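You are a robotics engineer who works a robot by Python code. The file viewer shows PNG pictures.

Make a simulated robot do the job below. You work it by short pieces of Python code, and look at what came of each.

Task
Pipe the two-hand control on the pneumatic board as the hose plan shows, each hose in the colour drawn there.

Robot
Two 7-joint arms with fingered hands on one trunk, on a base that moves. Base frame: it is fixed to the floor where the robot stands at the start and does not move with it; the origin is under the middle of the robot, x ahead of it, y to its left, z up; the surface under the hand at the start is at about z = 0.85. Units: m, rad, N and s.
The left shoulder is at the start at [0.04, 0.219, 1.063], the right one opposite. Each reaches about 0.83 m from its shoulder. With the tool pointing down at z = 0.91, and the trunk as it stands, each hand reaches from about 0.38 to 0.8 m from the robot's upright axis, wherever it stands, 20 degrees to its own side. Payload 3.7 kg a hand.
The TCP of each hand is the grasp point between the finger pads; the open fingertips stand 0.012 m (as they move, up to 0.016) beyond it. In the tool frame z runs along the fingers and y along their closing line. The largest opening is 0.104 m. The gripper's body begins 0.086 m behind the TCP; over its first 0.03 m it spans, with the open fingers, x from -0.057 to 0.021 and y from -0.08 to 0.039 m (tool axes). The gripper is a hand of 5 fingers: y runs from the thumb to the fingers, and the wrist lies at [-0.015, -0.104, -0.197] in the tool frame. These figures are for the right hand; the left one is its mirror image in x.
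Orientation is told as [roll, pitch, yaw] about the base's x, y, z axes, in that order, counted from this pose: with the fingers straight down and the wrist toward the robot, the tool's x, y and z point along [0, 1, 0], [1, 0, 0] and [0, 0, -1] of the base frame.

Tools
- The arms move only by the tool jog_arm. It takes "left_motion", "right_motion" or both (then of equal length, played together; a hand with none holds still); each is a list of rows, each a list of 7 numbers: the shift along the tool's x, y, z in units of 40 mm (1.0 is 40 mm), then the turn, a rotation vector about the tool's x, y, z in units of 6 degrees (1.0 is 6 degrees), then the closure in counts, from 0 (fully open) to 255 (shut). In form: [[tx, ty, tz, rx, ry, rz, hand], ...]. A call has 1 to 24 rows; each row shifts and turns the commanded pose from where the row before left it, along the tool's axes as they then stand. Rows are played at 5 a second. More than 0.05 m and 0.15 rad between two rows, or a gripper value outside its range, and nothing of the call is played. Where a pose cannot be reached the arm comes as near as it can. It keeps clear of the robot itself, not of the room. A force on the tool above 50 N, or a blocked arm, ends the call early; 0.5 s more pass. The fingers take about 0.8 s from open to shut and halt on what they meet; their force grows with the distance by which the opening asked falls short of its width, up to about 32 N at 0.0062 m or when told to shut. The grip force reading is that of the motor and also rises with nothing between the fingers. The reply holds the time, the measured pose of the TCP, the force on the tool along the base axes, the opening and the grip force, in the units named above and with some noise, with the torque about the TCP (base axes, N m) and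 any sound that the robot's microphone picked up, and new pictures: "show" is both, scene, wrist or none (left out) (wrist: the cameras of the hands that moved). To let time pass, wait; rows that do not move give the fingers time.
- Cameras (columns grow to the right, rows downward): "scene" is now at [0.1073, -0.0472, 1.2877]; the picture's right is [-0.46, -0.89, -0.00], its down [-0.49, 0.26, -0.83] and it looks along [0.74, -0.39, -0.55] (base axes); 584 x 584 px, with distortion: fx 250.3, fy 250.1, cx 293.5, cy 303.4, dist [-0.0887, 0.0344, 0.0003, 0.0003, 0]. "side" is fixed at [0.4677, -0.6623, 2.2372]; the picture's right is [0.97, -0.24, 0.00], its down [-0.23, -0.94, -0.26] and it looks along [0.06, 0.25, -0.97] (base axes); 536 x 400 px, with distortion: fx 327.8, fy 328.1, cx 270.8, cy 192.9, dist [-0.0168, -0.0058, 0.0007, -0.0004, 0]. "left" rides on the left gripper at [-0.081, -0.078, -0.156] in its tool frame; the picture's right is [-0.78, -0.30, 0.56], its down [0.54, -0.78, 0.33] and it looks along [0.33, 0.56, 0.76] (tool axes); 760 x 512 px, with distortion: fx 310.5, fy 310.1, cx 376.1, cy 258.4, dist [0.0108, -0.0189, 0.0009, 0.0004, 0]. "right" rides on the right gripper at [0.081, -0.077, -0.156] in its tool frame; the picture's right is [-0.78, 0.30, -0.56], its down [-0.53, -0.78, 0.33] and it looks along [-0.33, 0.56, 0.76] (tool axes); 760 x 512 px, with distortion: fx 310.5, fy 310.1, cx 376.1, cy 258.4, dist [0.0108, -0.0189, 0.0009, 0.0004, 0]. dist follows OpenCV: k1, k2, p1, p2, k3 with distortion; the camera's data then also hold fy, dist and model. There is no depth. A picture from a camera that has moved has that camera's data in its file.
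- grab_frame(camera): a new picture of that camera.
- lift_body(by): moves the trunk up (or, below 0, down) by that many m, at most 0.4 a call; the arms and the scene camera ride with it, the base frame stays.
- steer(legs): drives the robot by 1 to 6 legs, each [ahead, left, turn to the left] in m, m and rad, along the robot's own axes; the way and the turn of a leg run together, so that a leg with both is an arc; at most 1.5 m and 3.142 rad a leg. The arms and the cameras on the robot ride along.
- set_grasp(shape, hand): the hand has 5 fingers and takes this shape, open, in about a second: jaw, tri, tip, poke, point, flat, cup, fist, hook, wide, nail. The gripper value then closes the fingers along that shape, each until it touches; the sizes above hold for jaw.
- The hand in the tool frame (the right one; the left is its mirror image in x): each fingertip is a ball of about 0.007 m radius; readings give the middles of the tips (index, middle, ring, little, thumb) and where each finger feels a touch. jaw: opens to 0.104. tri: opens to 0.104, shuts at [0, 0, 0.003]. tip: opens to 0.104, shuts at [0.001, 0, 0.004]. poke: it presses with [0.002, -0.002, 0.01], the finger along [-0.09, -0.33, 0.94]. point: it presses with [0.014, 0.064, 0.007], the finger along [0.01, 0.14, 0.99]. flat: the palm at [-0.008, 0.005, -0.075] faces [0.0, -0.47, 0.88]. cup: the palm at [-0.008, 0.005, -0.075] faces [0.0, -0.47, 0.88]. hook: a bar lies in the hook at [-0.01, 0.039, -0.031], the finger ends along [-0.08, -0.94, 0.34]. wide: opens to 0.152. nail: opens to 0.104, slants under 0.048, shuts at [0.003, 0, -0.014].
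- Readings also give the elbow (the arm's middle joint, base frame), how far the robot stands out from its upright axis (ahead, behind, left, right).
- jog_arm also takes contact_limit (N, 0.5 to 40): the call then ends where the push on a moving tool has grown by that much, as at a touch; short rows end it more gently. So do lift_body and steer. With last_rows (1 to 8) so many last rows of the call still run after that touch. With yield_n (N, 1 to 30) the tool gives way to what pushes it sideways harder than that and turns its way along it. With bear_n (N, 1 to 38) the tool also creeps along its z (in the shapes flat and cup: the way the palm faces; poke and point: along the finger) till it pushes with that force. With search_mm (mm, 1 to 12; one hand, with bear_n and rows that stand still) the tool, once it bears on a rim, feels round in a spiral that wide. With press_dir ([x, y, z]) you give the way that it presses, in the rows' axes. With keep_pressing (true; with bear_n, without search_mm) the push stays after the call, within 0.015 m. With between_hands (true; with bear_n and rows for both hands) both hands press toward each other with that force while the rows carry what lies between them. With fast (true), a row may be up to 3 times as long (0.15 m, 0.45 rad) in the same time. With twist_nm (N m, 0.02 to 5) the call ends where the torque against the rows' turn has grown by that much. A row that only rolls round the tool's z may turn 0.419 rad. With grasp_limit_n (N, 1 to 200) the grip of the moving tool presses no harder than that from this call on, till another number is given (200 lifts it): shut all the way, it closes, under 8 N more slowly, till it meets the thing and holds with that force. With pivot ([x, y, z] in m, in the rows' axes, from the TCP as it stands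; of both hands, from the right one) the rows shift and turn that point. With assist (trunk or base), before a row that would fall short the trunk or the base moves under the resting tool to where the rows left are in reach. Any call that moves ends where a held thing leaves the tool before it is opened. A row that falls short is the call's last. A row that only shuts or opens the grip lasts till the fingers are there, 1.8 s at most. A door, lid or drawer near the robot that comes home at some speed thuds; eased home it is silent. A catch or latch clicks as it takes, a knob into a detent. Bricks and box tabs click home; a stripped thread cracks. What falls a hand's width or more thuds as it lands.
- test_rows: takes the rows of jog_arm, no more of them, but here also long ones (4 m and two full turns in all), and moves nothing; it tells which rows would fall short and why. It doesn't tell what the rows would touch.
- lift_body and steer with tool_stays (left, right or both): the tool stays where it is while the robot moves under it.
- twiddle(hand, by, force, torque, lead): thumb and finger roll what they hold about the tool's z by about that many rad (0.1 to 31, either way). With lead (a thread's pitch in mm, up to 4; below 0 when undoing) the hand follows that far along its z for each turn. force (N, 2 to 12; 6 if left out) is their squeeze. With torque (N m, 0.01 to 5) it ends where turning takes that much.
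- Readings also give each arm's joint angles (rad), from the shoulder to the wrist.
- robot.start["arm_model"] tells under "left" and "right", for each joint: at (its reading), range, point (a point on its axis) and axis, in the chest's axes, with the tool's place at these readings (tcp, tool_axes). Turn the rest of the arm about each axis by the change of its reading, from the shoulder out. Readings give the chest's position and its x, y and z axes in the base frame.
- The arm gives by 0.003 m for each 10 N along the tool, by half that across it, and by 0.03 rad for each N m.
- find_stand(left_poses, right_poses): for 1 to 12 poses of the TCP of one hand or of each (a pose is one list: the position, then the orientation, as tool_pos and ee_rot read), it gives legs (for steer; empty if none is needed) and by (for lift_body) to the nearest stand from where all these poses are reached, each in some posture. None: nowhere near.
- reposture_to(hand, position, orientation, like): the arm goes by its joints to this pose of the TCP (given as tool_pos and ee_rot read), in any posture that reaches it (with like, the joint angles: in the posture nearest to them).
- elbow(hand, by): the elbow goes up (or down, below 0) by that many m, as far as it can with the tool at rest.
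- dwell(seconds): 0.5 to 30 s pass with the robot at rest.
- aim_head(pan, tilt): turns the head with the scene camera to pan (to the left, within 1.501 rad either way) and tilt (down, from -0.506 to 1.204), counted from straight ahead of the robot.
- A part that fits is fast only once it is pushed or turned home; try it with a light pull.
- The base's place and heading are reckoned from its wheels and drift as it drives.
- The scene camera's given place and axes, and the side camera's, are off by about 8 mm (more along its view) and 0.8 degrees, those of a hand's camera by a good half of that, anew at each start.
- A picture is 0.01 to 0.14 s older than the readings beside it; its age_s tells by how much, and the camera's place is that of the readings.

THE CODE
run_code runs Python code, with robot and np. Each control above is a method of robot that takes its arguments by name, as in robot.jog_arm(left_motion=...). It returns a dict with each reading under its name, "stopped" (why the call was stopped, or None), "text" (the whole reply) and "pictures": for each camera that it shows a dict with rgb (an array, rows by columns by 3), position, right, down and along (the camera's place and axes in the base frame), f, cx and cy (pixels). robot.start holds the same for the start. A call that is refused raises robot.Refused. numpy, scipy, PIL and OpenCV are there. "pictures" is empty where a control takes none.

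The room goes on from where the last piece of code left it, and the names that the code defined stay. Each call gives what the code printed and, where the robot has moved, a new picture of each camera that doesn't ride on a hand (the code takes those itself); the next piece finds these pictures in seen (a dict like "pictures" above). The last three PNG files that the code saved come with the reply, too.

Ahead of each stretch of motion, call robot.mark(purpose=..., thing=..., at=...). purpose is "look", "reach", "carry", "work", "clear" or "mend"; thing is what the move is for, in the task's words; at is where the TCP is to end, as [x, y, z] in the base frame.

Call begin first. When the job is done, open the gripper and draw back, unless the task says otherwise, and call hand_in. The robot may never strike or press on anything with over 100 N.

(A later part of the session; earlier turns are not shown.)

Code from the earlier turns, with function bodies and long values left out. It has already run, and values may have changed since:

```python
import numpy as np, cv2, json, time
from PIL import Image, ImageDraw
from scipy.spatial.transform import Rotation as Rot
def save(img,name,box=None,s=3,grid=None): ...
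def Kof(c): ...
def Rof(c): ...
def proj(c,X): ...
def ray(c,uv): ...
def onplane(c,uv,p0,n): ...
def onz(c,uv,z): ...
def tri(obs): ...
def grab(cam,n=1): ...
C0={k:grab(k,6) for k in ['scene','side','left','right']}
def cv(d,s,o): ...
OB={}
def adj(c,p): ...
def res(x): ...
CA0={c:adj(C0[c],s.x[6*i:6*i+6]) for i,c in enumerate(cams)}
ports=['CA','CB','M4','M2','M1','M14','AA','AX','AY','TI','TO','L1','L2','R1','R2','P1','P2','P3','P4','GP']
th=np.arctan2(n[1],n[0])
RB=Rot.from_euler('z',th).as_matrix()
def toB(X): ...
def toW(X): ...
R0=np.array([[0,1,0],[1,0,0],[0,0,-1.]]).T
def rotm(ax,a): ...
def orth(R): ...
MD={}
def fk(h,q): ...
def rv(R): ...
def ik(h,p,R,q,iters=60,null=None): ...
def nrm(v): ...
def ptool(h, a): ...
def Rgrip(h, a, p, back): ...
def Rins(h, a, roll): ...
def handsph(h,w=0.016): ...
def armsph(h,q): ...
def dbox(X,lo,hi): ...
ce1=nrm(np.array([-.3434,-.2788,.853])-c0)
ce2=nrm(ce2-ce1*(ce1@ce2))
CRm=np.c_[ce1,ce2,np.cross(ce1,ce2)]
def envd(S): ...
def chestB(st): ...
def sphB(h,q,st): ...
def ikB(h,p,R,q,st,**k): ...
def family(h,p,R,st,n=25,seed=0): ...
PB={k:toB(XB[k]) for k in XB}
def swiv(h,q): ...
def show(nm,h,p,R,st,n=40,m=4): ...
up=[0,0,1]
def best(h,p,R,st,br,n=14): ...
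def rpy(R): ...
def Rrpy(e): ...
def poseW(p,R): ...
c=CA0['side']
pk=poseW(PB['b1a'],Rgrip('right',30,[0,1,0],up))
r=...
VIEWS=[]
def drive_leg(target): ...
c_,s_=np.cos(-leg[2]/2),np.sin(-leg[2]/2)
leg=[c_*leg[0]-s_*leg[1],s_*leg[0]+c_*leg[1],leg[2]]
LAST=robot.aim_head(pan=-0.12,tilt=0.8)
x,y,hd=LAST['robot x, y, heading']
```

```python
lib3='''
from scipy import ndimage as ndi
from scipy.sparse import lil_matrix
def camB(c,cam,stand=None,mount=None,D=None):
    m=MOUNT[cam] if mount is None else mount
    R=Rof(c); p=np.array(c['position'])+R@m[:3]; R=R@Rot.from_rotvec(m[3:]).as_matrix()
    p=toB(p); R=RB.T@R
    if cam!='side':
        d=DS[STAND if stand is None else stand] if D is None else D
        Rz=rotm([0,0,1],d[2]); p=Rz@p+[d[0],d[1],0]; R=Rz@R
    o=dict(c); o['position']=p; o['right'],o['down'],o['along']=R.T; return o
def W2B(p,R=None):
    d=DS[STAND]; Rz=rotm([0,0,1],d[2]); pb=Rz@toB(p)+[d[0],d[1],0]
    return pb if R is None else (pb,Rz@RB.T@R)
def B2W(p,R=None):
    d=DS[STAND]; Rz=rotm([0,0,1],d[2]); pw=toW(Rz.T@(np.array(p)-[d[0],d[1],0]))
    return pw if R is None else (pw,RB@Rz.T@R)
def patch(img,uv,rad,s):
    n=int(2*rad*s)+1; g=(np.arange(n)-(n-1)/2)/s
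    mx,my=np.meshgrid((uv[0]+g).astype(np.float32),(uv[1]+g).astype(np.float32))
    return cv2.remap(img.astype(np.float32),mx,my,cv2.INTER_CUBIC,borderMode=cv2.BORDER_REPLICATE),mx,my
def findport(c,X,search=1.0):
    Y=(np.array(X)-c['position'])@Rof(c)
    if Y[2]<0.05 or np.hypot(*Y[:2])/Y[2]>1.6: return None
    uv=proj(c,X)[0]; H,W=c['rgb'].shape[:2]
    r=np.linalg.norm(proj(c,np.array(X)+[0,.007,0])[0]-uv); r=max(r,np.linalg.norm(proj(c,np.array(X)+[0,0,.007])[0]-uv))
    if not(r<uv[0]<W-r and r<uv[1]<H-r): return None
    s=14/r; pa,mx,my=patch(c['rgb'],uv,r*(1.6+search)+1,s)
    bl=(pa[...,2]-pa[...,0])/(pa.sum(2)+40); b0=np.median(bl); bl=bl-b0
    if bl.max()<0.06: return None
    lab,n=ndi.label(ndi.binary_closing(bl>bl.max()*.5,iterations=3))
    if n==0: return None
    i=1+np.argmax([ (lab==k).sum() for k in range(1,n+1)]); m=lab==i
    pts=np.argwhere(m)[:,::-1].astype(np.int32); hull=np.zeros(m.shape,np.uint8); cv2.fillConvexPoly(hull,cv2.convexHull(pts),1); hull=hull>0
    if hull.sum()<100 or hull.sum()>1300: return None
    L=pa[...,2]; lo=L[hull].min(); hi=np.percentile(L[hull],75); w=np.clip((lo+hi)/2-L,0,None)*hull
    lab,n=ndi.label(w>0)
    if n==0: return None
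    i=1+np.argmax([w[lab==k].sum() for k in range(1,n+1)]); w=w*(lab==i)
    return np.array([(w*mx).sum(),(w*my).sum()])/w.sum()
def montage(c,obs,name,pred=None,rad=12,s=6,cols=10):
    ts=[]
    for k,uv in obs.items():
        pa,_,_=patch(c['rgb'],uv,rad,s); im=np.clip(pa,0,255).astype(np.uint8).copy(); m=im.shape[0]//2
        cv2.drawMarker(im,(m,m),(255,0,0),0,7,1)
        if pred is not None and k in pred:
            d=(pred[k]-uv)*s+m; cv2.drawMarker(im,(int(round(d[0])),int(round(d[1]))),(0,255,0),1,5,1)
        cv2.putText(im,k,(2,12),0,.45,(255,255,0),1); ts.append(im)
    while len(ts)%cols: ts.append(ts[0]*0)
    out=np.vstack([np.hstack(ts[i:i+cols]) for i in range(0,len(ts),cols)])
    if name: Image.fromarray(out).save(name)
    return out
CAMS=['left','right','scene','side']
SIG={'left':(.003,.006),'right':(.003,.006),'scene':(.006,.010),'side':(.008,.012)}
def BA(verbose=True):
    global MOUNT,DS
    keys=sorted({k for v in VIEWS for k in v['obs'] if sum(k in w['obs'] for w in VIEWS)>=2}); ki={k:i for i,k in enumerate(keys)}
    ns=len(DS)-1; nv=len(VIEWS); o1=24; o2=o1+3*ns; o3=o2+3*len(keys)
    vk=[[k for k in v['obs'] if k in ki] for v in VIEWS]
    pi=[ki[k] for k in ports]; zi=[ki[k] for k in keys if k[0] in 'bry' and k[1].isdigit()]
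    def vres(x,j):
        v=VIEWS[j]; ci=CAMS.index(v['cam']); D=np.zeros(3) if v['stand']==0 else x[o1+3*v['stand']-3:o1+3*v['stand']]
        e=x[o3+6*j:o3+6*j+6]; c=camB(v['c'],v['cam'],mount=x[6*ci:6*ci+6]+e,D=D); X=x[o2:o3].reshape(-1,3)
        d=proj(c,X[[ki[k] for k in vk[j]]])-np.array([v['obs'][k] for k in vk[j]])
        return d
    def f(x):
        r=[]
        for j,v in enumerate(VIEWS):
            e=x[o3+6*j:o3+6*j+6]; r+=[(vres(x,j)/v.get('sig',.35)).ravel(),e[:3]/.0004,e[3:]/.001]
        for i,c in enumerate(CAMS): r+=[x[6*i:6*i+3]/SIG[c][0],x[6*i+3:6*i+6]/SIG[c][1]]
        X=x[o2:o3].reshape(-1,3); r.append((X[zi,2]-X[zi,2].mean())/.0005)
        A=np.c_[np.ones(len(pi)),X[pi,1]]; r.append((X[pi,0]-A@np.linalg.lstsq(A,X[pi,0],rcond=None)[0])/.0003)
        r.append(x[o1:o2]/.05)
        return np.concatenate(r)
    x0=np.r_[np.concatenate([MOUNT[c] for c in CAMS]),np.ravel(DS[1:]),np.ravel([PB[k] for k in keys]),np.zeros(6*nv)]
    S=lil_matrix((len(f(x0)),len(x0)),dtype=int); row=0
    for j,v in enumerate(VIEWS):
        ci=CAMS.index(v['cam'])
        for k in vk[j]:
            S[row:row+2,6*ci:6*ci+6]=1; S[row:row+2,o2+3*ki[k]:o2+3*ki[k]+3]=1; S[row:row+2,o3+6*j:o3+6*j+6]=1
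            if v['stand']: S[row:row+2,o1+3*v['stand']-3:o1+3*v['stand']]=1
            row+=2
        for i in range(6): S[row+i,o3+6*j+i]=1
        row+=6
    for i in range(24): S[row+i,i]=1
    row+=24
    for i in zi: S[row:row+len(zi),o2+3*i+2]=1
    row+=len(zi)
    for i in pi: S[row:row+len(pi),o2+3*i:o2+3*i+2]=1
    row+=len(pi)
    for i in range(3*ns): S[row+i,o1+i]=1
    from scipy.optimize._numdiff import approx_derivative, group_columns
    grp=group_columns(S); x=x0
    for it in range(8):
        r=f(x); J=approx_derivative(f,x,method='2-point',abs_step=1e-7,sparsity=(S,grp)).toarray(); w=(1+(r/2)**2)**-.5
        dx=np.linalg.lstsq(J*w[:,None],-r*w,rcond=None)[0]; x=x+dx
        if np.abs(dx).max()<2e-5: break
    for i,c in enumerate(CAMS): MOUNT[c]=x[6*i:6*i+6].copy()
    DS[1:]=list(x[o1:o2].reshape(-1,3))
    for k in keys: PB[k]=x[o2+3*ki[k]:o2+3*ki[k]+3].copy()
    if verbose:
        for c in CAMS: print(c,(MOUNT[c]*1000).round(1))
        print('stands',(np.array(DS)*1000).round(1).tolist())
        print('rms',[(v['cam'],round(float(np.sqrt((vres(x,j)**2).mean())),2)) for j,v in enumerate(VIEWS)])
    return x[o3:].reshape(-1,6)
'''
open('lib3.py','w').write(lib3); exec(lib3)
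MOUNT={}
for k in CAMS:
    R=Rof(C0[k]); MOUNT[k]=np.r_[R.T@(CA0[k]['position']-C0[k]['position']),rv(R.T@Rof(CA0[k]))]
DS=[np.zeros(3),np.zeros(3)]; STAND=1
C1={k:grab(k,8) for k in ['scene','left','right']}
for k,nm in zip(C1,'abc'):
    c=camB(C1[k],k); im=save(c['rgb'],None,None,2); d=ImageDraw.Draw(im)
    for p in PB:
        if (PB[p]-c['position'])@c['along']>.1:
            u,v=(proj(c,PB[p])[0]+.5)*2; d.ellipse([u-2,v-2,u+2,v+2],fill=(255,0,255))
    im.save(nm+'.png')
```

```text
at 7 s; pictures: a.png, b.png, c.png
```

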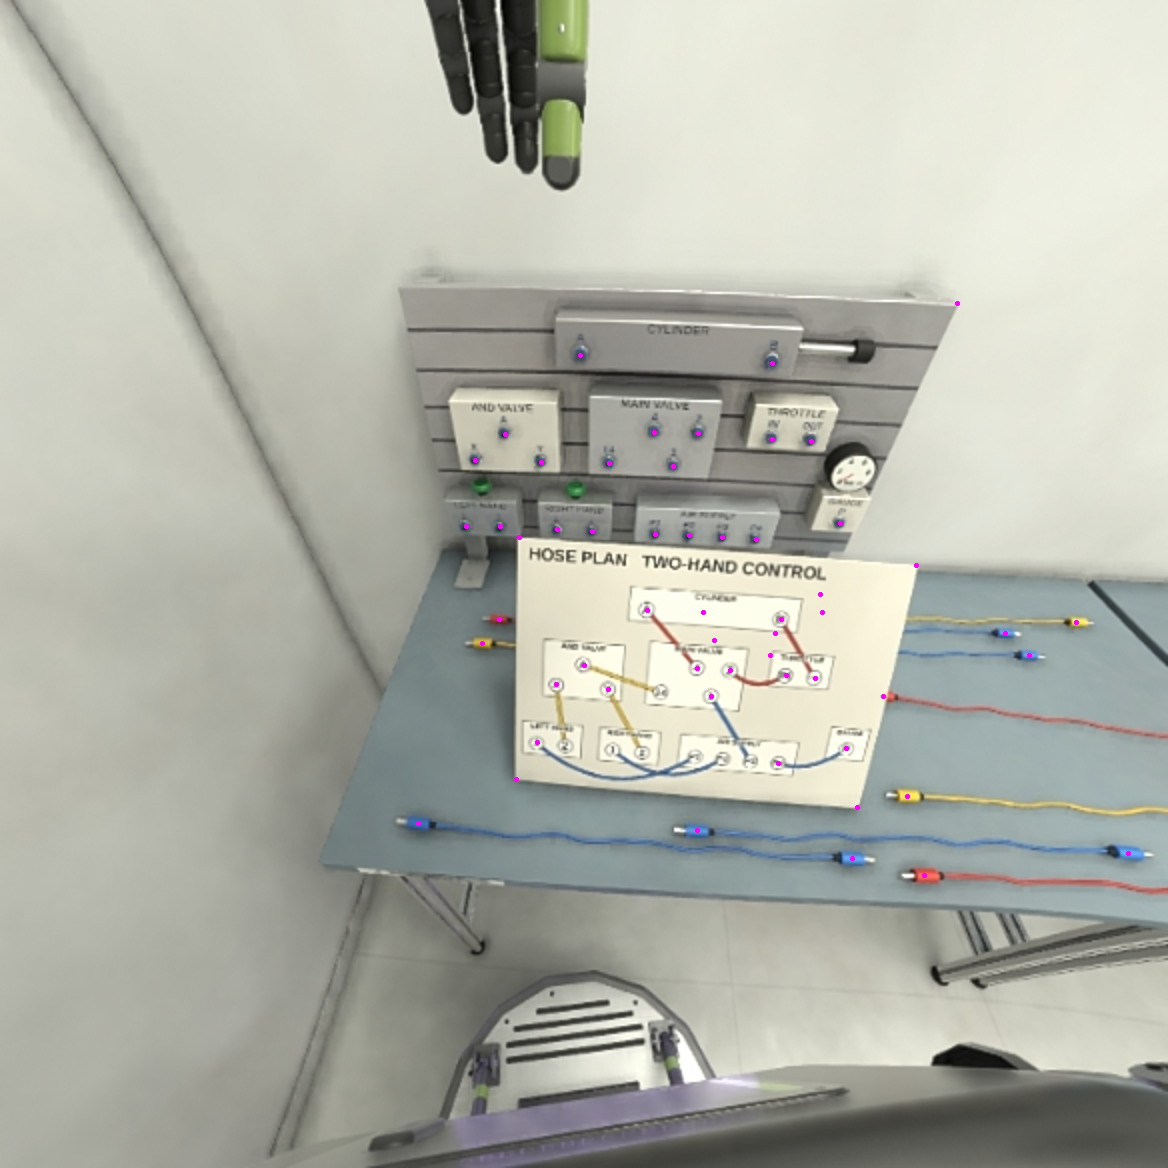

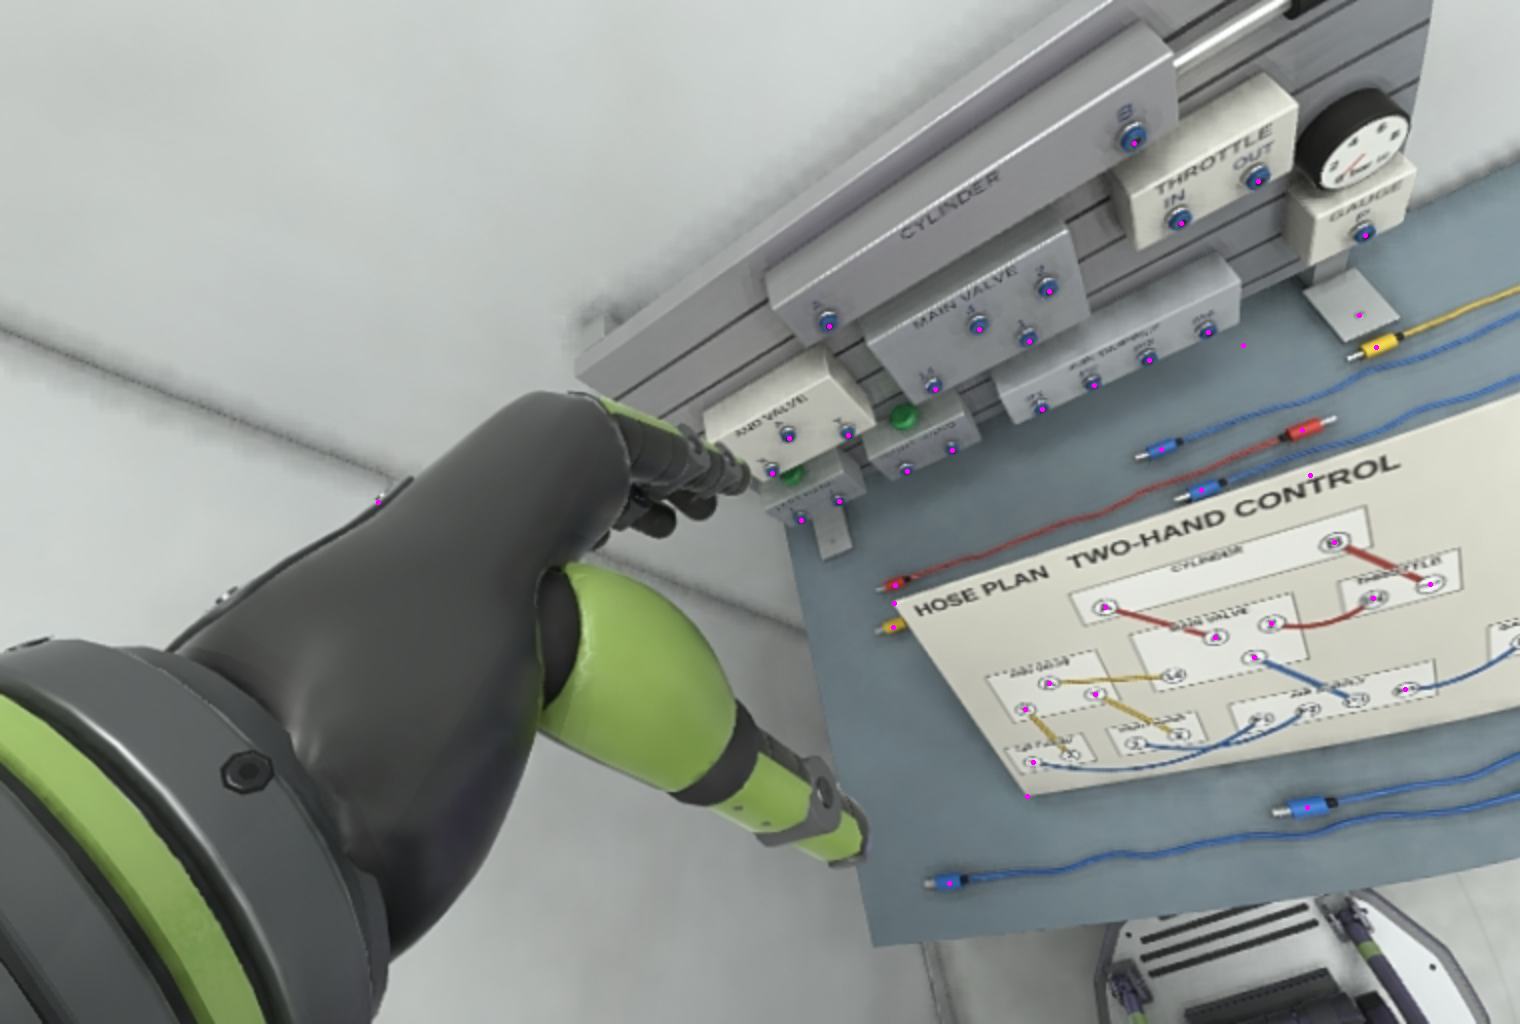

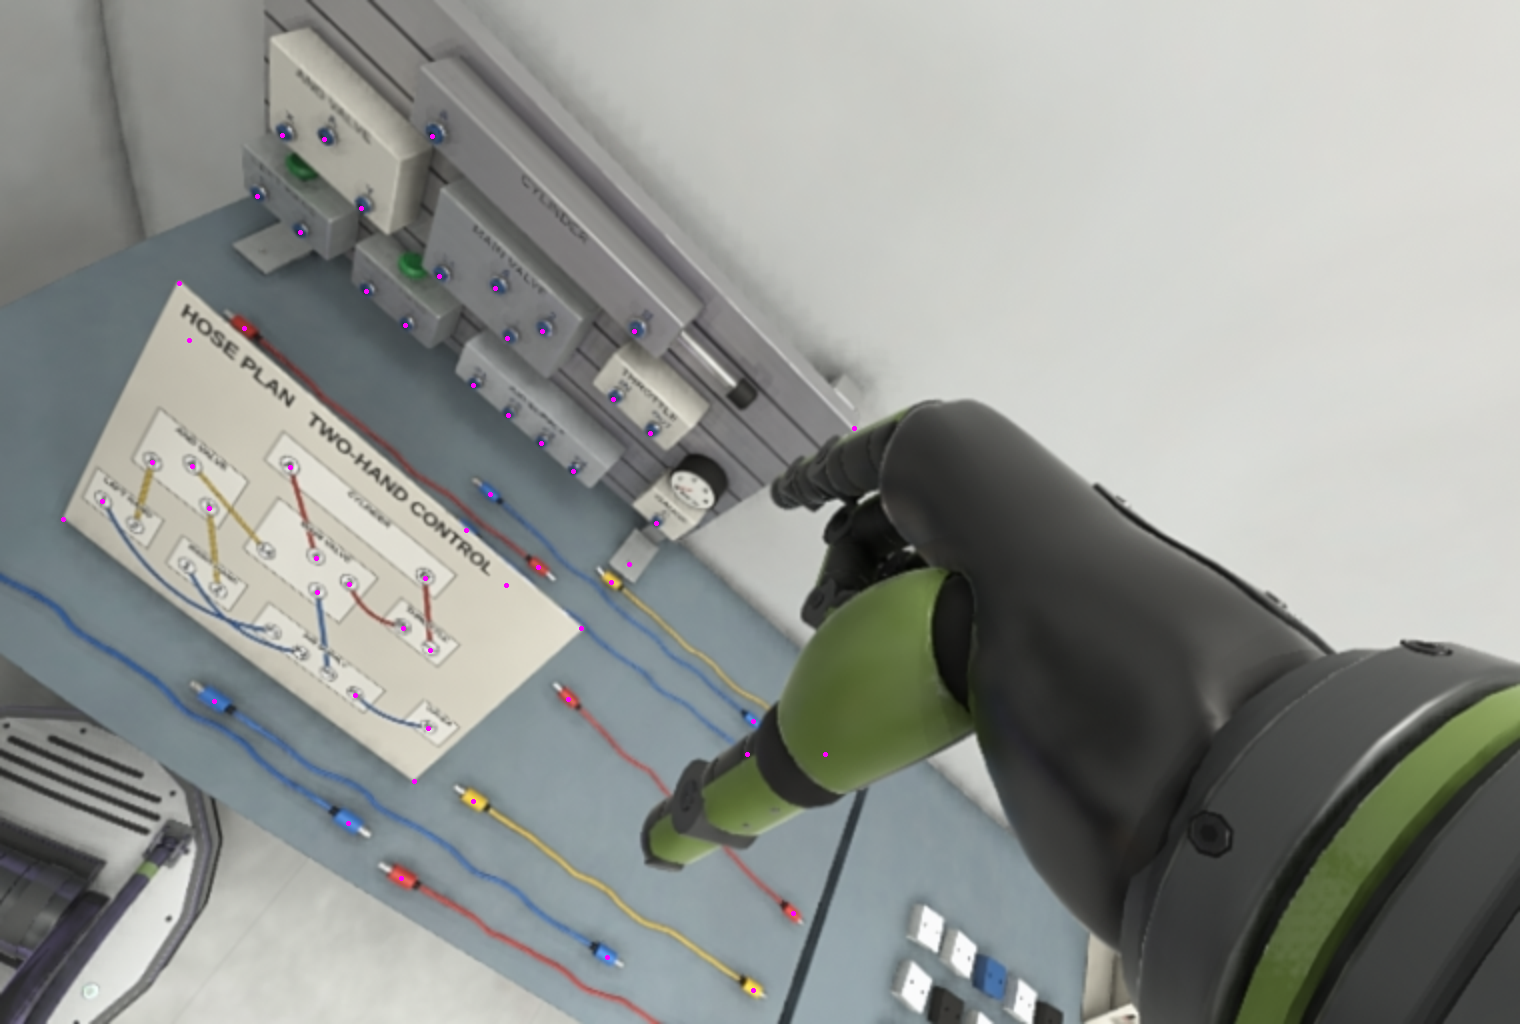

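```python
lib4='''
CARDK=['cA','cB','c4','c2','c1','cIN','cOUT','cAA','cX','cY','cL1','cP4','cP']
def rect(c,X,e1,e2,half,step):
    g=np.arange(-half,half+step/2,step); a,b=np.meshgrid(g,g); Q=X+a[...,None]*e1+b[...,None]*e2
    uv=proj(c,Q.reshape(-1,3)).reshape(len(g),len(g),2).astype(np.float32)
    return cv2.remap(c['rgb'].astype(np.float32),uv[...,0],uv[...,1],cv2.INTER_CUBIC,borderMode=cv2.BORDER_REPLICATE)
def infront(c,X,m=8):
    Y=(np.array(X)-c['position'])@Rof(c)
    if Y[2]<0.04 or np.hypot(*Y[:2])/Y[2]>1.65: return False
    uv=proj(c,X)[0]; H,W=c['rgb'].shape[:2]; return m<uv[0]<W-m and m<uv[1]<H-m
def findcard(c,k,srch=.008):
    X=PB[k]
    if not infront(c,X,12) or nrm(c['position']-X)@CRm[:,2]*-np.sign(CRm[0,2])<.3: return None
    im=rect(c,X,ce1,ce2,.018+srch,.0005).mean(2); r=cv2.matchTemplate(im,TPL[k],cv2.TM_CCOEFF_NORMED)
    j,i=np.unravel_index(r.argmax(),r.shape)
    if r.max()<.75 or not(0<i<r.shape[1]-1 and 0<j<r.shape[0]-1): return None
    di=.5*(r[j,i-1]-r[j,i+1])/(r[j,i-1]-2*r[j,i]+r[j,i+1]); dj=.5*(r[j-1,i]-r[j+1,i])/(r[j-1,i]-2*r[j,i]+r[j+1,i]); m=(r.shape[0]-1)/2
    return proj(c,X+(i+di-m)*.0005*ce1+(j+dj-m)*.0005*ce2)[0]
def colmap(pa,col):
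    R,G,B=pa[...,0],pa[...,1],pa[...,2]; s=R+G+B+30
    return {'b':(B-R)/s,'r':(R-G)/s,'y':((R+G)/2-B)/s}[col]
def colmapl(pa,col):
    R,G,B=pa[...,0],pa[...,1],pa[...,2]
    return {'b':(B-R),'r':(R-G),'y':((R+G)/2-B)}[col]
def findplug(c,X,col,srch=.02):
    if not infront(c,X): return None
    uv=proj(c,X)[0]; dist=np.linalg.norm(np.array(X)-c['position'])
    v=nrm(np.array(X)-c['position']); e1=nrm(np.cross(v,[.3,.2,1])); e2=np.cross(v,e1); st=.0004
    pa=rect(c,np.array(X),e1,e2,.016+srch,st); m=colmapl(pa,col); lo=np.median(m); hi=np.percentile(m,99)
    if hi-lo<25: return None
    mk=(m>(lo+hi)/2).astype(np.uint8); k=cv2.getStructuringElement(cv2.MORPH_ELLIPSE,(21,21)); op=cv2.morphologyEx(mk,cv2.MORPH_OPEN,k)
    lab,n=ndi.label(op)
    if n==0: return None
    cs=np.array(ndi.center_of_mass(op,lab,range(1,n+1))); mid=(m.shape[0]-1)/2; i=np.argmin(np.linalg.norm(cs-mid,axis=1))
    b=ndi.binary_dilation(lab==i+1,iterations=3)&(mk>0); cy,cx=ndi.center_of_mass(b)
    if b.sum()*st*st<.00022: return None
    return proj(c,np.array(X)+(cx-mid)*st*e1+(cy-mid)*st*e2)[0]
def addview(c0,cam,plugs=(),skip=(),stand=None,name=None,tol=.005,sig=.3):
    c=camB(c0,cam,stand); obs={}; pred={}
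    for k in ports:
        if k in skip or k in USED: continue
        if nrm(PB[k]-c['position'])[0]<.25: continue
        uv=findport(c,PB[k])
        if uv is not None: obs[k]=uv
    for k in CARDK:
        uv=None if k in skip else findcard(c,k)
        if uv is not None: obs[k]=uv
    for k in plugs:
        uv=findplug(c,PB[k],k[0])
        if uv is not None: obs[k]=uv
    for k in list(obs):
        pred[k]=proj(c,PB[k])[0]; d=ray(c,obs[k]); w=PB[k]-c['position']
        if np.linalg.norm(w-d*(w@d))>tol: del obs[k]
    v=dict(cam=cam,c={a:b for a,b in c0.items() if a!='raw'},obs=obs,stand=STAND if stand is None else stand,sig=sig)
    if obs:
        VIEWS.append(v); v['m']=montage(c,obs,name,pred,cols=14,rad=10,s=5)
    return v
'''
open('lib4.py','w').write(lib4); exec(lib4)
USED=set()
ref=camB(C0['scene'],'scene',0); refl=camB(C0['left'],'left',0); refr=camB(C0['right'],'right',0)
TPL={k:rect(refr,PB[k],ce1,ce2,.018,.0005).mean(2) for k in CARDK}
side_view=[v for v in VIEWS if v['cam']=='side'][0]; side_view['sig']=.5
VIEWS=[side_view]
ms=[]
ms.append(addview(C0['left'],'left',['b2a'],stand=0)['m'])
ms.append(addview(C0['right'],'right',['b2a','b1b','r1a','y1a','r2a','b2b','r2b','y3b'],skip=['GP'],stand=0)['m'])
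ms.append(addview(C0['scene'],'scene',['b1a','b2a','b1b','r1a','y1a','y1b','b2b','r2b','b3b','b4b','y3b'],stand=0)['m'])
Image.fromarray(np.vstack(ms)).save('a.png'); ms=[]
ms.append(addview(C1['left'],'left',['b1a','b2a','b4a','r3b','y3a','r3a'],tol=.008)['m'])
ms.append(addview(C1['right'],'right',['b2a','b1b','r1a','y1a','r2a','b2b','r2b','y1b','y3a','b4a','r3b'],tol=.008)['m'])
ms.append(addview(C1['scene'],'scene',['b1a','b2a','b1b','r1a','y1a','b2b','b3b','b4b','y3b','y2a','r3a'],tol=.008)['m'])
Image.fromarray(np.vstack(ms)).save('b.png')
BA()
for k in ports+['b1a','b1b','b2a']: print(k,PB[k].round(4)*1000)
```

```text
left [ 1.3  1.4  0.3 -5.5 -4.5  2.2]
right [ 0.2  1.  -1.1  0.6  8.  -1.7]
scene [  1.8  -7.6  -0.3  -2.5  -2.2 -11.1]
side [ 1.9 -5.3 -0.6 -6.2 12.4  8.5]
stands [[0.0, 0.0, 0.0], [-0.7, -0.8, 0.8]]
rms [('side', 0.19), ('left', 0.06), ('right', 0.15), ('scene', 0.07), ('left', 0.08), ('right', 0.09), ('scene', 0.1)]
CA [  -1.5   83.5 1239.3]
CB [  -1.  -135.9 1239.7]
M4 [  -1.2   -9.1 1147.8]
M2 [  -1.1  -64.9 1148. ]
M1 [  -1.2  -39.1 1100.3]
M14 [  -1.4   46.8 1100.1]
AA [  -1.7  183.4 1137.7]
AX [  -1.8  228.  1097.9]
AY [  -1.7  138.3 1098. ]
TI [  -0.9 -158.6 1146.2]
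TO [  -0.7 -208.3 1146.1]
L1 [ -1.9 261.  983.1]
L2 [ -1.8 208.2 983.2]
R1 [ -1.6 121.7 983.3]
R2 [ -1.4  68.6 983.2]
P1 [ -1.2 -26.  983.9]
P2 [ -1.1 -75.9 983.7]
P3 [  -1.  -125.5  984.1]
P4 [  -0.9 -175.3  984.2]
GP [  -0.5 -289.8 1021.2]
b1a [-397.   243.7  858.7]
b1b [-405.  -252.5  858.8]
b2a [-382.4  -78.9  858.9]
at 7 s; pictures: a.png, b.png
```

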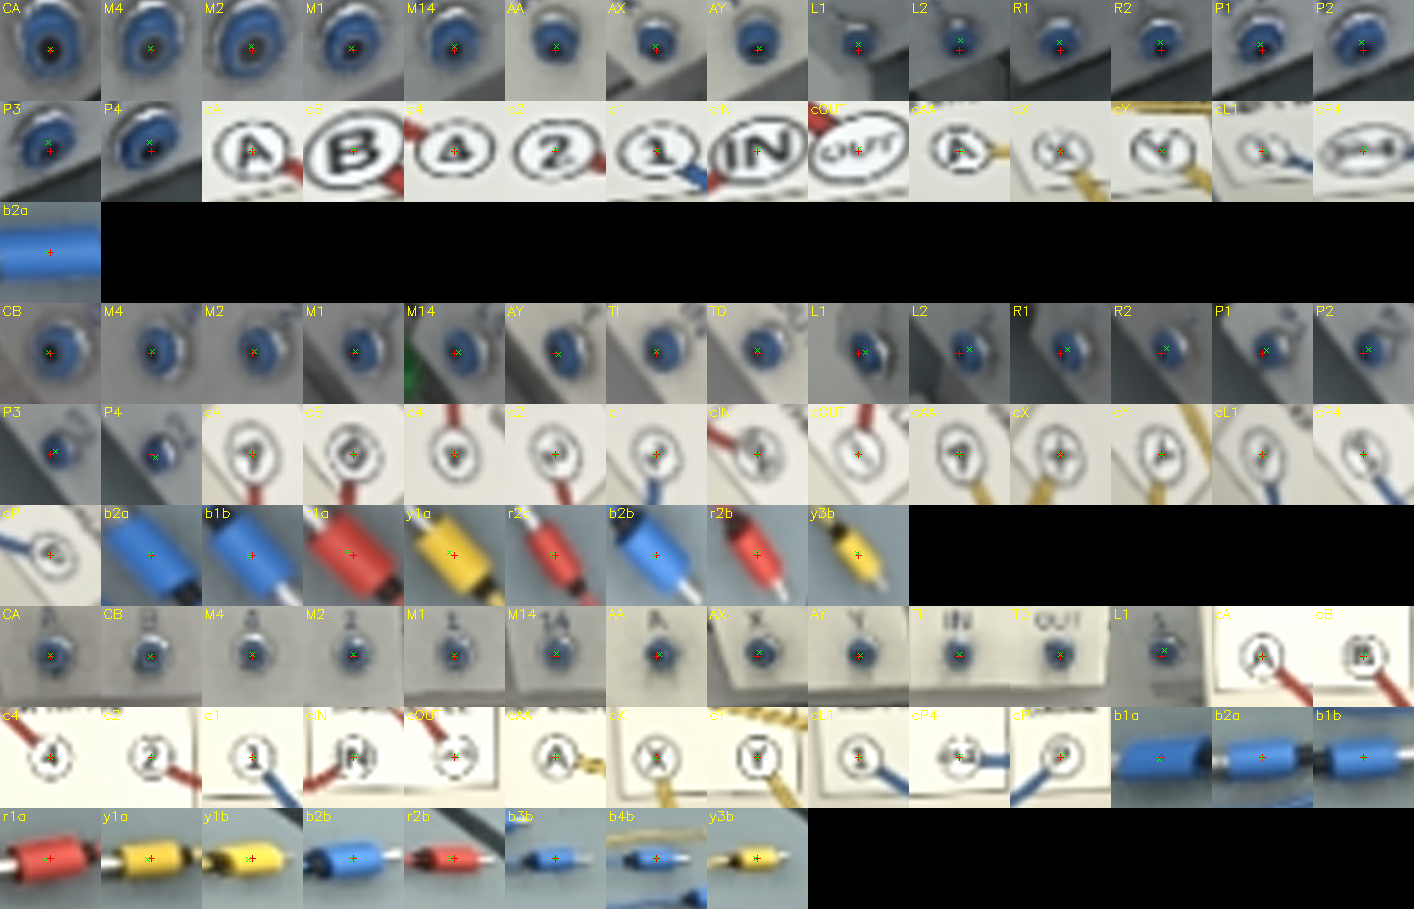

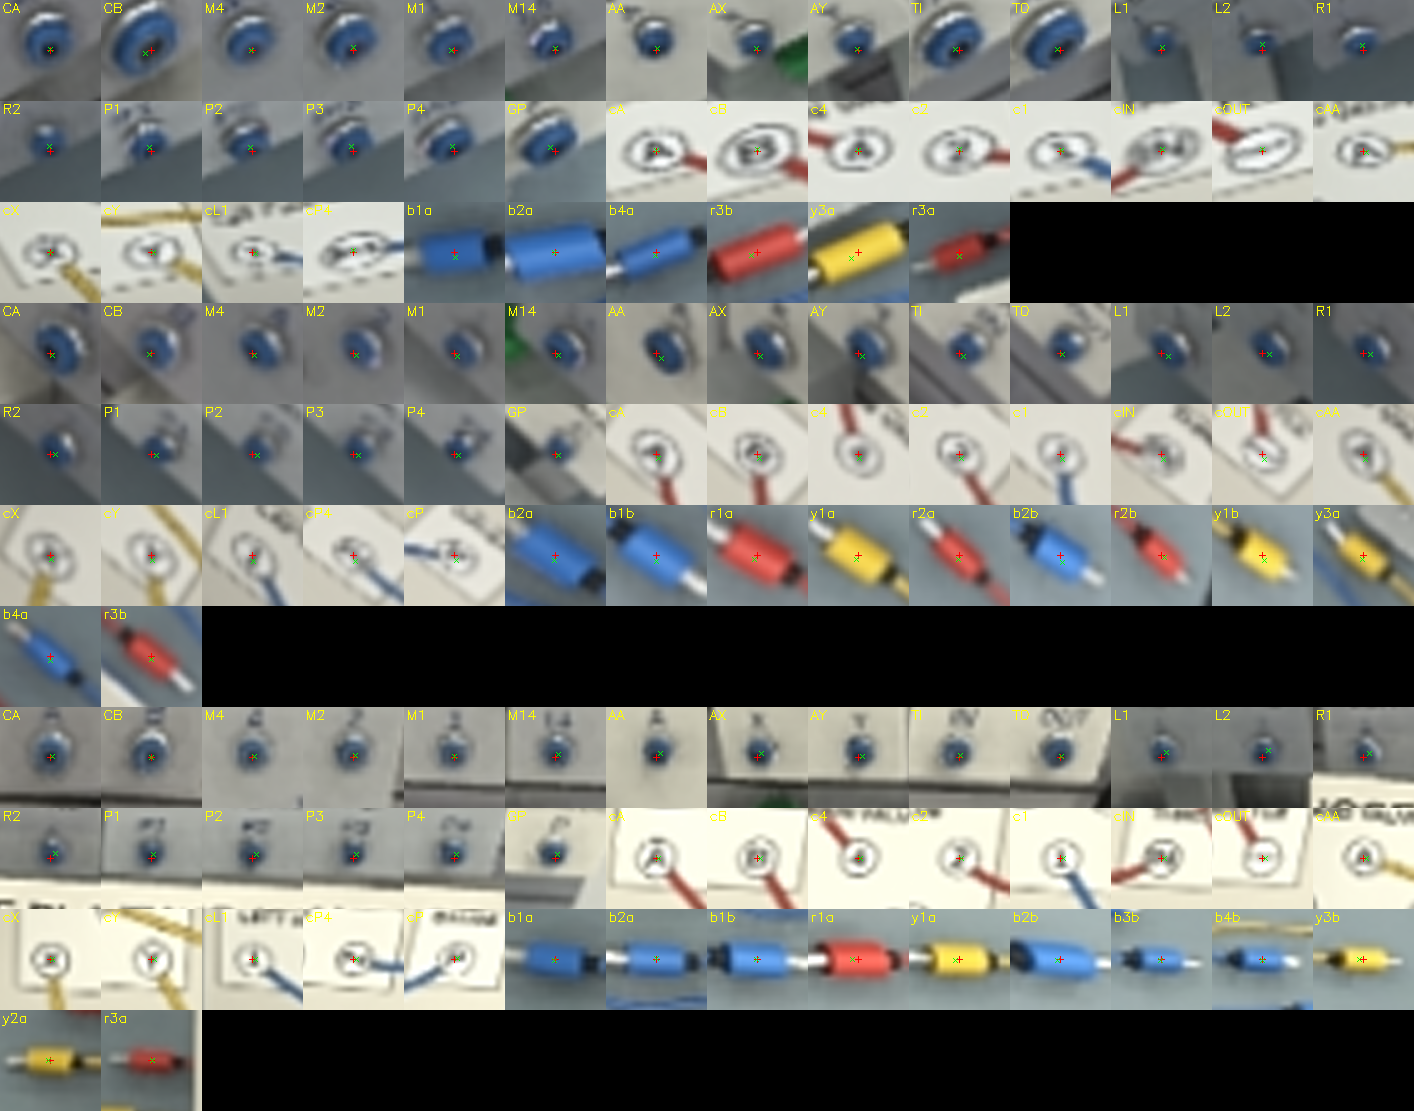

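```python
lib5='''
from scipy.interpolate import CubicSpline, PchipInterpolator
from scipy.spatial.transform import RotationSpline
def cur(h,r=None):
    r=r or LAST; return W2B(np.array(r[h+'_tool_pos']),Rrpy(r[h+'_ee_rot']))
def qcur(h): return np.array(LAST[h+'_joint angles'])
def stnow():
    p,R=W2B(np.array(LAST['chest position']),orth(np.array(LAST['chest axes']).T)); return (p[0],p[1],np.arctan2(R[1,0],R[0,0]),p[2])
def poseW(p,R):
    pw,Rw=B2W(p,R); return [float(v) for v in np.r_[pw,rpy(Rw)]]
def mark(purpose,thing,p): robot.mark(purpose=purpose,thing=thing,at=[float(round(v,4)) for v in B2W(p)])
def gv(w): return float(np.clip(255*(1-w/.104),0,255))
def ikswiv(h,p,R,st,br,sw,n=30):
    F=[f for f in family(h,p,R,st,n) if np.sign(f[0][5])==br]
    q=min(F,key=lambda f:abs(swiv(h,f[0])-sw))[0]
    for i in range(60):
        pp,RR,P,A=fk(h,q); J=np.r_[np.cross(A,pp-P).T,A.T]; nv=np.linalg.svd(J)[2][-1]
        g=(swiv(h,q+nv*1e-3)-swiv(h,q))/1e-3; e=sw-swiv(h,q)
        if abs(e)<1: break
        q2,er=ikB(h,p,R,q+nv*np.clip(e/g,-.1,.1),st)
        if er>1e-3: break
        q=q2
    return q
def mind(Sa,Sb):
    return (np.linalg.norm(Sa[:,None,:3]-Sb[None,:,:3],axis=2)-Sa[:,None,3]-Sb[None,:,3]).min()
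def chestd(h,q):
    S=armsph(h,q)[4:]; return min((dbox(S[:,:3],[-.12,-.13,-.3],[.11,.13,.06])-S[:,3]).min(),(np.linalg.norm(S[:,:3]-[.02,0,.24],axis=1)-.125-S[:,3]).min())
def fmt(d): return ' '.join('%s %.3f'%(k,v) for k,v in d.items())
def jointpath(h,q0,q1,st,n=12):
    o='left' if h=='right' else 'right'; So=sphB(o,qcur(o),st); t,Rc=chestB(st)
    for s in np.linspace(0,1,n):
        q=q0*(1-s)+q1*s; S=sphB(h,q,st); print('%.2f'%s,(Rc@fk(h,q)[0]+t).round(2),fmt(envd(S)),'other %.2f chest %.2f'%(mind(S,So),chestd(h,q)))
GRIP={'left':0.,'right':0.}
CMD={'left':None,'right':None}
def dense(p0,R0_,g0,wps,ts=None):
    Ps=np.array([p0]+[w[0] for w in wps],float); Rs=Rot.from_matrix([R0_]+[w[1] for w in wps]); G=[g0]
    for w in wps: G.append(w[2] if len(w)>2 and w[2] is not None else G[-1])
    if ts is None:
        d=np.maximum(np.linalg.norm(np.diff(Ps,axis=0),axis=1)/.05,(Rs[:-1].inv()*Rs[1:]).magnitude()/.15)+1e-3; ts=np.r_[0,np.cumsum(d)]/d.sum()
    else: ts=np.r_[0,ts]
    fp=PchipInterpolator(ts,Ps) if len(ts)>2 else (lambda t:Ps[0]+np.outer(t,Ps[1]-Ps[0])); fr=RotationSpline(ts,Rs)
    return lambda t:(fp(t),fr(t).as_matrix(),np.interp(t,ts,G))
def ease(n,e=2.5):
    x=(np.arange(n)+.5); v=np.minimum(1,np.minimum(x,n-x)/e); v=v*v*(3-2*v)*.85+.15
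    s=np.r_[0,np.cumsum(v)]; return s/s[-1]
def plan(left=None,right=None,n=None,tl=None,tr=None,vmax=.047,wmax=.143,e=2.5,nmin=2):
    W={'left':(left,tl),'right':(right,tr)}; F={}
    for h,(w,ts) in W.items():
        if w is not None:
            p0,R0_=CMD[h] if CMD[h] is not None else cur(h); F[h]=dense(p0,R0_,GRIP[h],w,ts)
    for N in range(n or nmin,200):
        t=ease(N,e); ok=True; out={}
        for h,f in F.items():
            P_,R_,G_=f(t); dp=np.einsum('nji,nj->ni',R_[:-1],np.diff(P_,axis=0)); dr=Rot.from_matrix(np.einsum('nji,njk->nik',R_[:-1],R_[1:])).as_rotvec()
            if np.linalg.norm(dp,axis=1).max()>vmax or np.linalg.norm(dr,axis=1).max()>wmax: ok=False
            out[h]=dict(P=P_,R=R_,rows=np.c_[dp/.04,np.degrees(dr)/6,G_[1:]])
        if ok: return out
def check(pl,every=4,test=True,q0=None):
    st=stnow(); Q={h:(q0[h] if q0 and h in q0 else qcur(h)) for h in ('left','right')}; n=len(next(iter(pl.values()))['rows']); worst={h:{} for h in pl}
    print('rows',n)
    for i in range(1,n+1):
        er={}
        for h in pl: Q[h],er[h]=ikB(h,pl[h]['P'][i],pl[h]['R'][i],Q[h],st)
        S={h:sphB(h,Q[h],st) for h in Q}; dd=mind(S['left'],S['right'])
        for h in pl:
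            d=envd(S[h]); d['other']=dd; d['chest']=chestd(h,Q[h]); d['-err']=-er[h]; rng=MD[h]['rng']; d['lim']=min((Q[h]-rng[:,0]).min(),(rng[:,1]-Q[h]).min())
            for k,v in d.items(): worst[h][k]=min(worst[h].get(k,9),v)
            if every and (i%every==0 or i==n): print('  ',i,h[0],pl[h]['P'][i].round(2),Q[h].round(2),'sw %.0f'%swiv(h,Q[h]))
    for h in pl: print(h,fmt(worst[h]))
    if test and n<=24: print(robot.test_rows(**{h+'_motion':pl[h]['rows'].tolist() for h in pl})['text'].split('\\n')[0:-len(pl)])
    return Q
def brief(r,hs=('left','right')):
    if r['stopped']: print('STOPPED',r['stopped'])
    for l in r['text'].split('\\n'):
        if not any(l.startswith(k) for k in('left_','right_','t:','trunk','robot x','stands','chest','head')): print('  !',l)
    for h in hs:
        p,R=cur(h,r); Rb=W2B(np.zeros(3),np.eye(3))[1]
        s='%s p %s F %s T %s w %.4f gf %.0f q %s sw %.0f'%(h[0],(p*1000).round(1),(Rb@r[h+'_contact_force']).round(1),(Rb@r[h+'_torque']).round(2),r[h+'_grip_width'],r[h+'_gripper_force'],np.round(r[h+'_joint angles'],2),swiv(h,np.array(r[h+'_joint angles'])))
        if CMD[h] is not None: s+=' dev %s %.1fdeg'%(((p-CMD[h][0])*1000).round(1),np.degrees(np.linalg.norm(rv(R@CMD[h][1].T))))
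        print(s)
LOG=[]
def run(pl,quiet=False,**kw):
    global LAST
    n=len(next(iter(pl.values()))['rows']); k=-(-n//24); cuts=np.linspace(0,n,k+1).round().astype(int)
    for a,b in zip(cuts[:-1],cuts[1:]):
        LAST=robot.jog_arm(**{h+'_motion':pl[h]['rows'][a:b].tolist() for h in pl},**kw); LOG.append(LAST)
        for h in pl: GRIP[h]=float(pl[h]['rows'][b-1,6]); CMD[h]=(pl[h]['P'][b],pl[h]['R'][b])
        bad=LAST['stopped'] or any(np.linalg.norm(cur(h)[0]-CMD[h][0])>.012 for h in pl)
        if bad:
            brief(LAST,list(pl))
            for h in pl: CMD[h]=None
            return False
    if not quiet: brief(LAST,list(pl))
    return True
'''
open('lib5.py','w').write(lib5); exec(lib5)
st=stnow(); print(st)
Rpk=Rgrip('right',30,[0,1,0],up)
pR=np.array([-.41,.12,1.10]); qR=ikswiv('right',pR,Rpk,st,-1,45); print(qR)
jointpath('right',qcur('right'),qR,st)
Rdg=Rgrip('left',30,[0,0,-1],[-1,.6,0]); pL=np.array([-.34,.17,1.26]); qL=ikswiv('left',pL,Rdg,st,1,60); print(qL)
jointpath('left',qcur('left'),qL,st)
```

```text
(np.float64(-0.7110259302591222), np.float64(0.027870843881921917), np.float64(0.17807096990602733), np.float64(1.2321))
Traceback (most recent call last):
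  File "code15", line 100, in <module>
    pR=np.array([-.41,.12,1.10]); qR=ikswiv('right',pR,Rpk,st,-1,45); print(qR)
                                     ~~~~~~^^^^^^^^^^^^^^^^^^^^^^^^^
ValueError: min() iterable argument is empty
at 7 s; pictures: none, as the robot has not moved
```

```python
for pR in ([-.40,.2,1.0],[-.40,.22,.96],[-.38,.15,1.05]):
    show(str(pR),'right',pR,Rpk,st,n=30)
Rdg=Rgrip('left',30,[0,0,-1],[-1,.6,0])
for pL in ([-.34,.17,1.26],[-.3,.2,1.2],[-.37,0,.93]):
    show(str(pL),'left',pL,Rdg,st,n=30)
```

```text
[-0.4, 0.2, 1.0] right 19
      2 [ 0.2  -0.22 -0.93  2.23 -0.36 -1.79  1.1 ] [-0.58 -0.08  0.94] table 0.092 card 0.101
     45 [ 0.77  0.07 -1.28  2.23  0.12 -1.88  1.81] [-0.41 -0.14  1.01] gus 0.070 card 0.080
     70 [ 1.15  0.14 -1.54  2.23  0.39 -1.78  2.22] [-0.34 -0.15  1.1 ] card 0.070 card 0.070
    152 [ 2.29 -0.3  -2.26  2.23  0.77 -0.98 -2.98] [-0.42 -0.03  1.42] gus 0.093 card 0.101
     62 [ 1.04  0.13 -1.46  2.23 -2.83  1.82 -1.04] [-0.36 -0.15  1.07] card 0.068 card 0.068
    103 [ 1.65  0.06 -1.89  2.23 -2.5   1.51 -0.46] [-0.32 -0.12  1.25] gus 0.093 card 0.101
[-0.4, 0.22, 0.96] right 19
     12 [ 0.28 -0.1  -1.05  2.12 -0.29 -1.69  1.33] [-0.55 -0.11  0.93] table 0.069 card 0.085
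     47 [ 0.77  0.08 -1.39  2.12  0.07 -1.76  1.89] [-0.41 -0.15  1.01] gus 0.070 card 0.080
    148 [ 2.13 -0.38 -2.3   2.12  0.72 -1.03 -2.98] [-0.41 -0.01  1.38] card 0.085 card 0.085
     73 [ 1.14  0.1  -1.66  2.12 -2.82  1.68 -0.86] [-0.35 -0.14  1.1 ] card 0.071 card 0.071
     98 [ 1.5   0.01 -1.92  2.12 -2.62  1.51 -0.5 ] [-0.32 -0.11  1.2 ] card 0.085 card 0.085
[-0.38, 0.15, 1.05] right 18
     48 [ 0.87  0.18 -1.11  2.38  0.32 -1.98  1.78] [-0.38 -0.17  1.04] gus 0.050 card 0.070
     71 [ 1.22  0.29 -1.38  2.38  0.56 -1.81  2.15] [-0.33 -0.2   1.13] card 0.073 card 0.073
    158 [ 2.5  -0.13 -2.32  2.38  0.73 -0.82 -2.97] [-0.45 -0.09  1.48] gus 0.094 card 0.108
     52 [ 0.93  0.2  -1.15  2.38 -2.77  1.95 -1.29] [-0.37 -0.18  1.05] gus 0.051 card 0.068
    106 [ 1.78  0.28 -1.82  2.38 -2.37  1.45 -0.54] [-0.32 -0.19  1.29] gus 0.094 card 0.108
    129 [ 2.13  0.14 -2.08  2.38 -2.33  1.17 -0.25] [-0.36 -0.16  1.39] gus 0.094 card 0.108
[-0.34, 0.17, 1.26] left 19
      9 [ 1.    0.24 -0.01  2.13  1.63 -1.84 -1.24] [-0.46  0.37  1.08] table 0.174 card 0.204
     37 [ 1.07  0.65 -0.32  2.13  1.84 -1.4  -1.32] [-0.51  0.48  1.13] wall 0.081 card 0.204
     88 [-1.08  2.02  1.51  2.14  2.51 -0.72 -1.83] [-0.62  0.55  1.3 ] wall 0.011 card 0.204
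    123 [-0.3   2.31  0.52  2.14 -2.82 -0.63 -2.7 ] [-0.67  0.49  1.44] wall 0.068 card 0.204
      4 [ 1.    0.17  0.03  2.13 -1.55  1.92  1.9 ] [-0.45  0.35  1.08] table 0.170 card 0.204
     65 [ 1.38  0.99 -0.81  2.13 -1.03  1.    1.64] [-0.58  0.54  1.21] wall 0.021 card 0.204
     87 [ 2.03  1.12 -1.59  2.13 -0.65  0.73  1.33] [-0.62  0.55  1.3 ] wall 0.010 card 0.204
    120 [-0.33  2.27  0.57  2.13  0.25  0.62  0.51] [-0.67  0.5   1.43] wall 0.061 card 0.204
[-0.3, 0.2, 1.2] left 18
      7 [ 0.82  0.24  0.05  2.03  1.56 -1.86 -1.53] [-0.49  0.37  1.04] table 0.133 card 0.149
     44 [ 0.92  0.75 -0.38  2.03  1.87 -1.31 -1.61] [-0.55  0.5   1.1 ] wall 0.064 card 0.149
     96 [-1.08  2.03  1.26  2.03  2.67 -0.69 -2.2 ] [-0.62  0.55  1.3 ] wall 0.011 card 0.149
      1 [ 0.83  0.15  0.11  2.03 -1.64  1.96  1.61] [-0.48  0.34  1.03] table 0.127 card 0.149
     43 [ 0.91  0.73 -0.36  2.03 -1.28  1.33  1.54] [-0.55  0.49  1.1 ] wall 0.068 card 0.149
     66 [ 1.2   1.02 -0.83  2.03 -1.02  1.    1.38] [-0.59  0.54  1.18] wall 0.019 card 0.149
    107 [-0.78  2.11  0.87  2.03 -0.16  0.63  0.67] [-0.63  0.54  1.35] wall 0.024 card 0.149
    141 [-0.41  2.52  0.25  2.03  0.72  0.78 -0.1 ] [-0.62  0.45  1.46] wall 0.107 card 0.149
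[-0.37, 0, 0.93] left 19
     45 [ 0.42  0.52 -1.05  2.14  0.96 -0.72 -1.56] [-0.61  0.41  0.98] card 0.050 card 0.050
     69 [ 0.81  0.62 -1.48  2.14  0.75 -0.44 -1.12] [-0.55  0.45  1.05] card 0.050 card 0.050
     94 [ 1.25  0.56 -1.96  2.14 -0.1  -0.29 -0.02] [-0.48  0.45  1.14] card 0.050 card 0.050
     21 [ 0.12  0.28 -0.7   2.14 -2.18  1.04  1.29] [-0.67  0.34  0.93] card 0.050 card 0.050
     50 [ 0.48  0.54 -1.12  2.14 -2.2   0.67  1.64] [-0.6   0.42  0.99] card 0.050 card 0.050
     80 [ 1.02  0.62 -1.71  2.14 -2.68  0.33  2.42] [-0.52  0.46  1.09] card 0.050 card 0.050
at 7 s; pictures: none, as the robot has not moved
```

```python
pR=np.array([-.40,.215,.98]); qR=ikswiv('right',pR,Rpk,st,-1,40); print(qR)
jointpath('right',qcur('right'),qR,st)
pL=np.array([-.32,.14,1.22]); qL=ikswiv('left',pL,Rdg,st,1,35); print(qL)
jointpath('left',qcur('left'),qL,st)
print(mind(sphB('left',qL,st),sphB('right',qR,st)))
```

```text
[ 0.68   0.039 -1.269  2.161  0.02  -1.821  1.742]
0.00 [-0.31 -0.26  1.51] card 0.384 gus 0.365 board 0.376 table 0.365 wall 0.382 other 0.15 chest 0.16
0.09 [-0.25 -0.29  1.49] card 0.365 gus 0.365 board 0.308 table 0.365 wall 0.326 other 0.24 chest 0.20
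0.18 [-0.19 -0.32  1.46] card 0.318 gus 0.365 board 0.234 table 0.365 wall 0.269 other 0.32 chest 0.22
0.27 [-0.13 -0.35  1.42] card 0.259 gus 0.365 board 0.162 table 0.365 wall 0.219 other 0.32 chest 0.23
0.36 [-0.08 -0.38  1.35] card 0.182 gus 0.326 board 0.092 table 0.351 wall 0.173 other 0.32 chest 0.24
0.45 [-0.04 -0.37  1.26] card 0.116 gus 0.249 board 0.043 table 0.279 wall 0.136 other 0.32 chest 0.23
0.55 [-0.02 -0.32  1.14] card 0.005 gus 0.129 board 0.011 table 0.170 wall 0.118 other 0.32 chest 0.22
0.64 [-0.03 -0.22  1.04] card -0.031 gus -0.009 board 0.023 table 0.111 wall 0.130 other 0.32 chest 0.19
0.73 [-0.08 -0.09  0.97] card -0.034 gus 0.041 board 0.072 table 0.105 wall 0.179 other 0.32 chest 0.16
0.82 [-0.17  0.05  0.95] card -0.022 gus -0.002 board 0.145 table 0.077 wall 0.252 other 0.31 chest 0.12
0.91 [-0.28  0.15  0.95] card -0.007 gus 0.014 board 0.248 table 0.076 wall 0.355 other 0.24 chest 0.08
1.00 [-0.4   0.21  0.98] card 0.090 gus 0.089 board 0.366 table 0.080 wall 0.394 other 0.14 chest 0.05
[ 0.958  0.524 -0.345  2.148 -1.474  1.412  1.793]
0.00 [-0.29  0.08  1.44] card 0.325 gus 0.451 board 0.312 table 0.403 wall 0.273 other 0.15 chest 0.09
0.09 [-0.21  0.06  1.46] card 0.330 gus 0.442 board 0.266 table 0.403 wall 0.254 other 0.17 chest 0.09
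0.18 [-0.17  0.04  1.5 ] card 0.366 gus 0.430 board 0.268 table 0.403 wall 0.236 other 0.19 chest 0.10
0.27 [-0.15  0.04  1.55] card 0.350 gus 0.416 board 0.297 table 0.398 wall 0.219 other 0.21 chest 0.11
0.36 [-0.17  0.04  1.59] card 0.333 gus 0.401 board 0.341 table 0.385 wall 0.202 other 0.24 chest 0.12
0.45 [-0.21  0.05  1.62] card 0.317 gus 0.386 board 0.355 table 0.365 wall 0.187 other 0.28 chest 0.13
0.55 [-0.27  0.05  1.61] card 0.306 gus 0.373 board 0.339 table 0.338 wall 0.172 other 0.26 chest 0.14
0.64 [-0.32  0.05  1.57] card 0.299 gus 0.364 board 0.328 table 0.308 wall 0.159 other 0.24 chest 0.14
0.73 [-0.35  0.05  1.5 ] card 0.297 gus 0.358 board 0.324 table 0.275 wall 0.146 other 0.26 chest 0.15
0.82 [-0.35  0.06  1.41] card 0.295 gus 0.358 board 0.326 table 0.246 wall 0.135 other 0.31 chest 0.15
0.91 [-0.34  0.08  1.31] card 0.233 gus 0.329 board 0.328 table 0.221 wall 0.125 other 0.30 chest 0.15
1.00 [-0.32  0.14  1.22] card 0.158 gus 0.246 board 0.309 table 0.203 wall 0.115 other 0.32 chest 0.15
0.08713128194941229
at 7 s; pictures: none, as the robot has not moved
```

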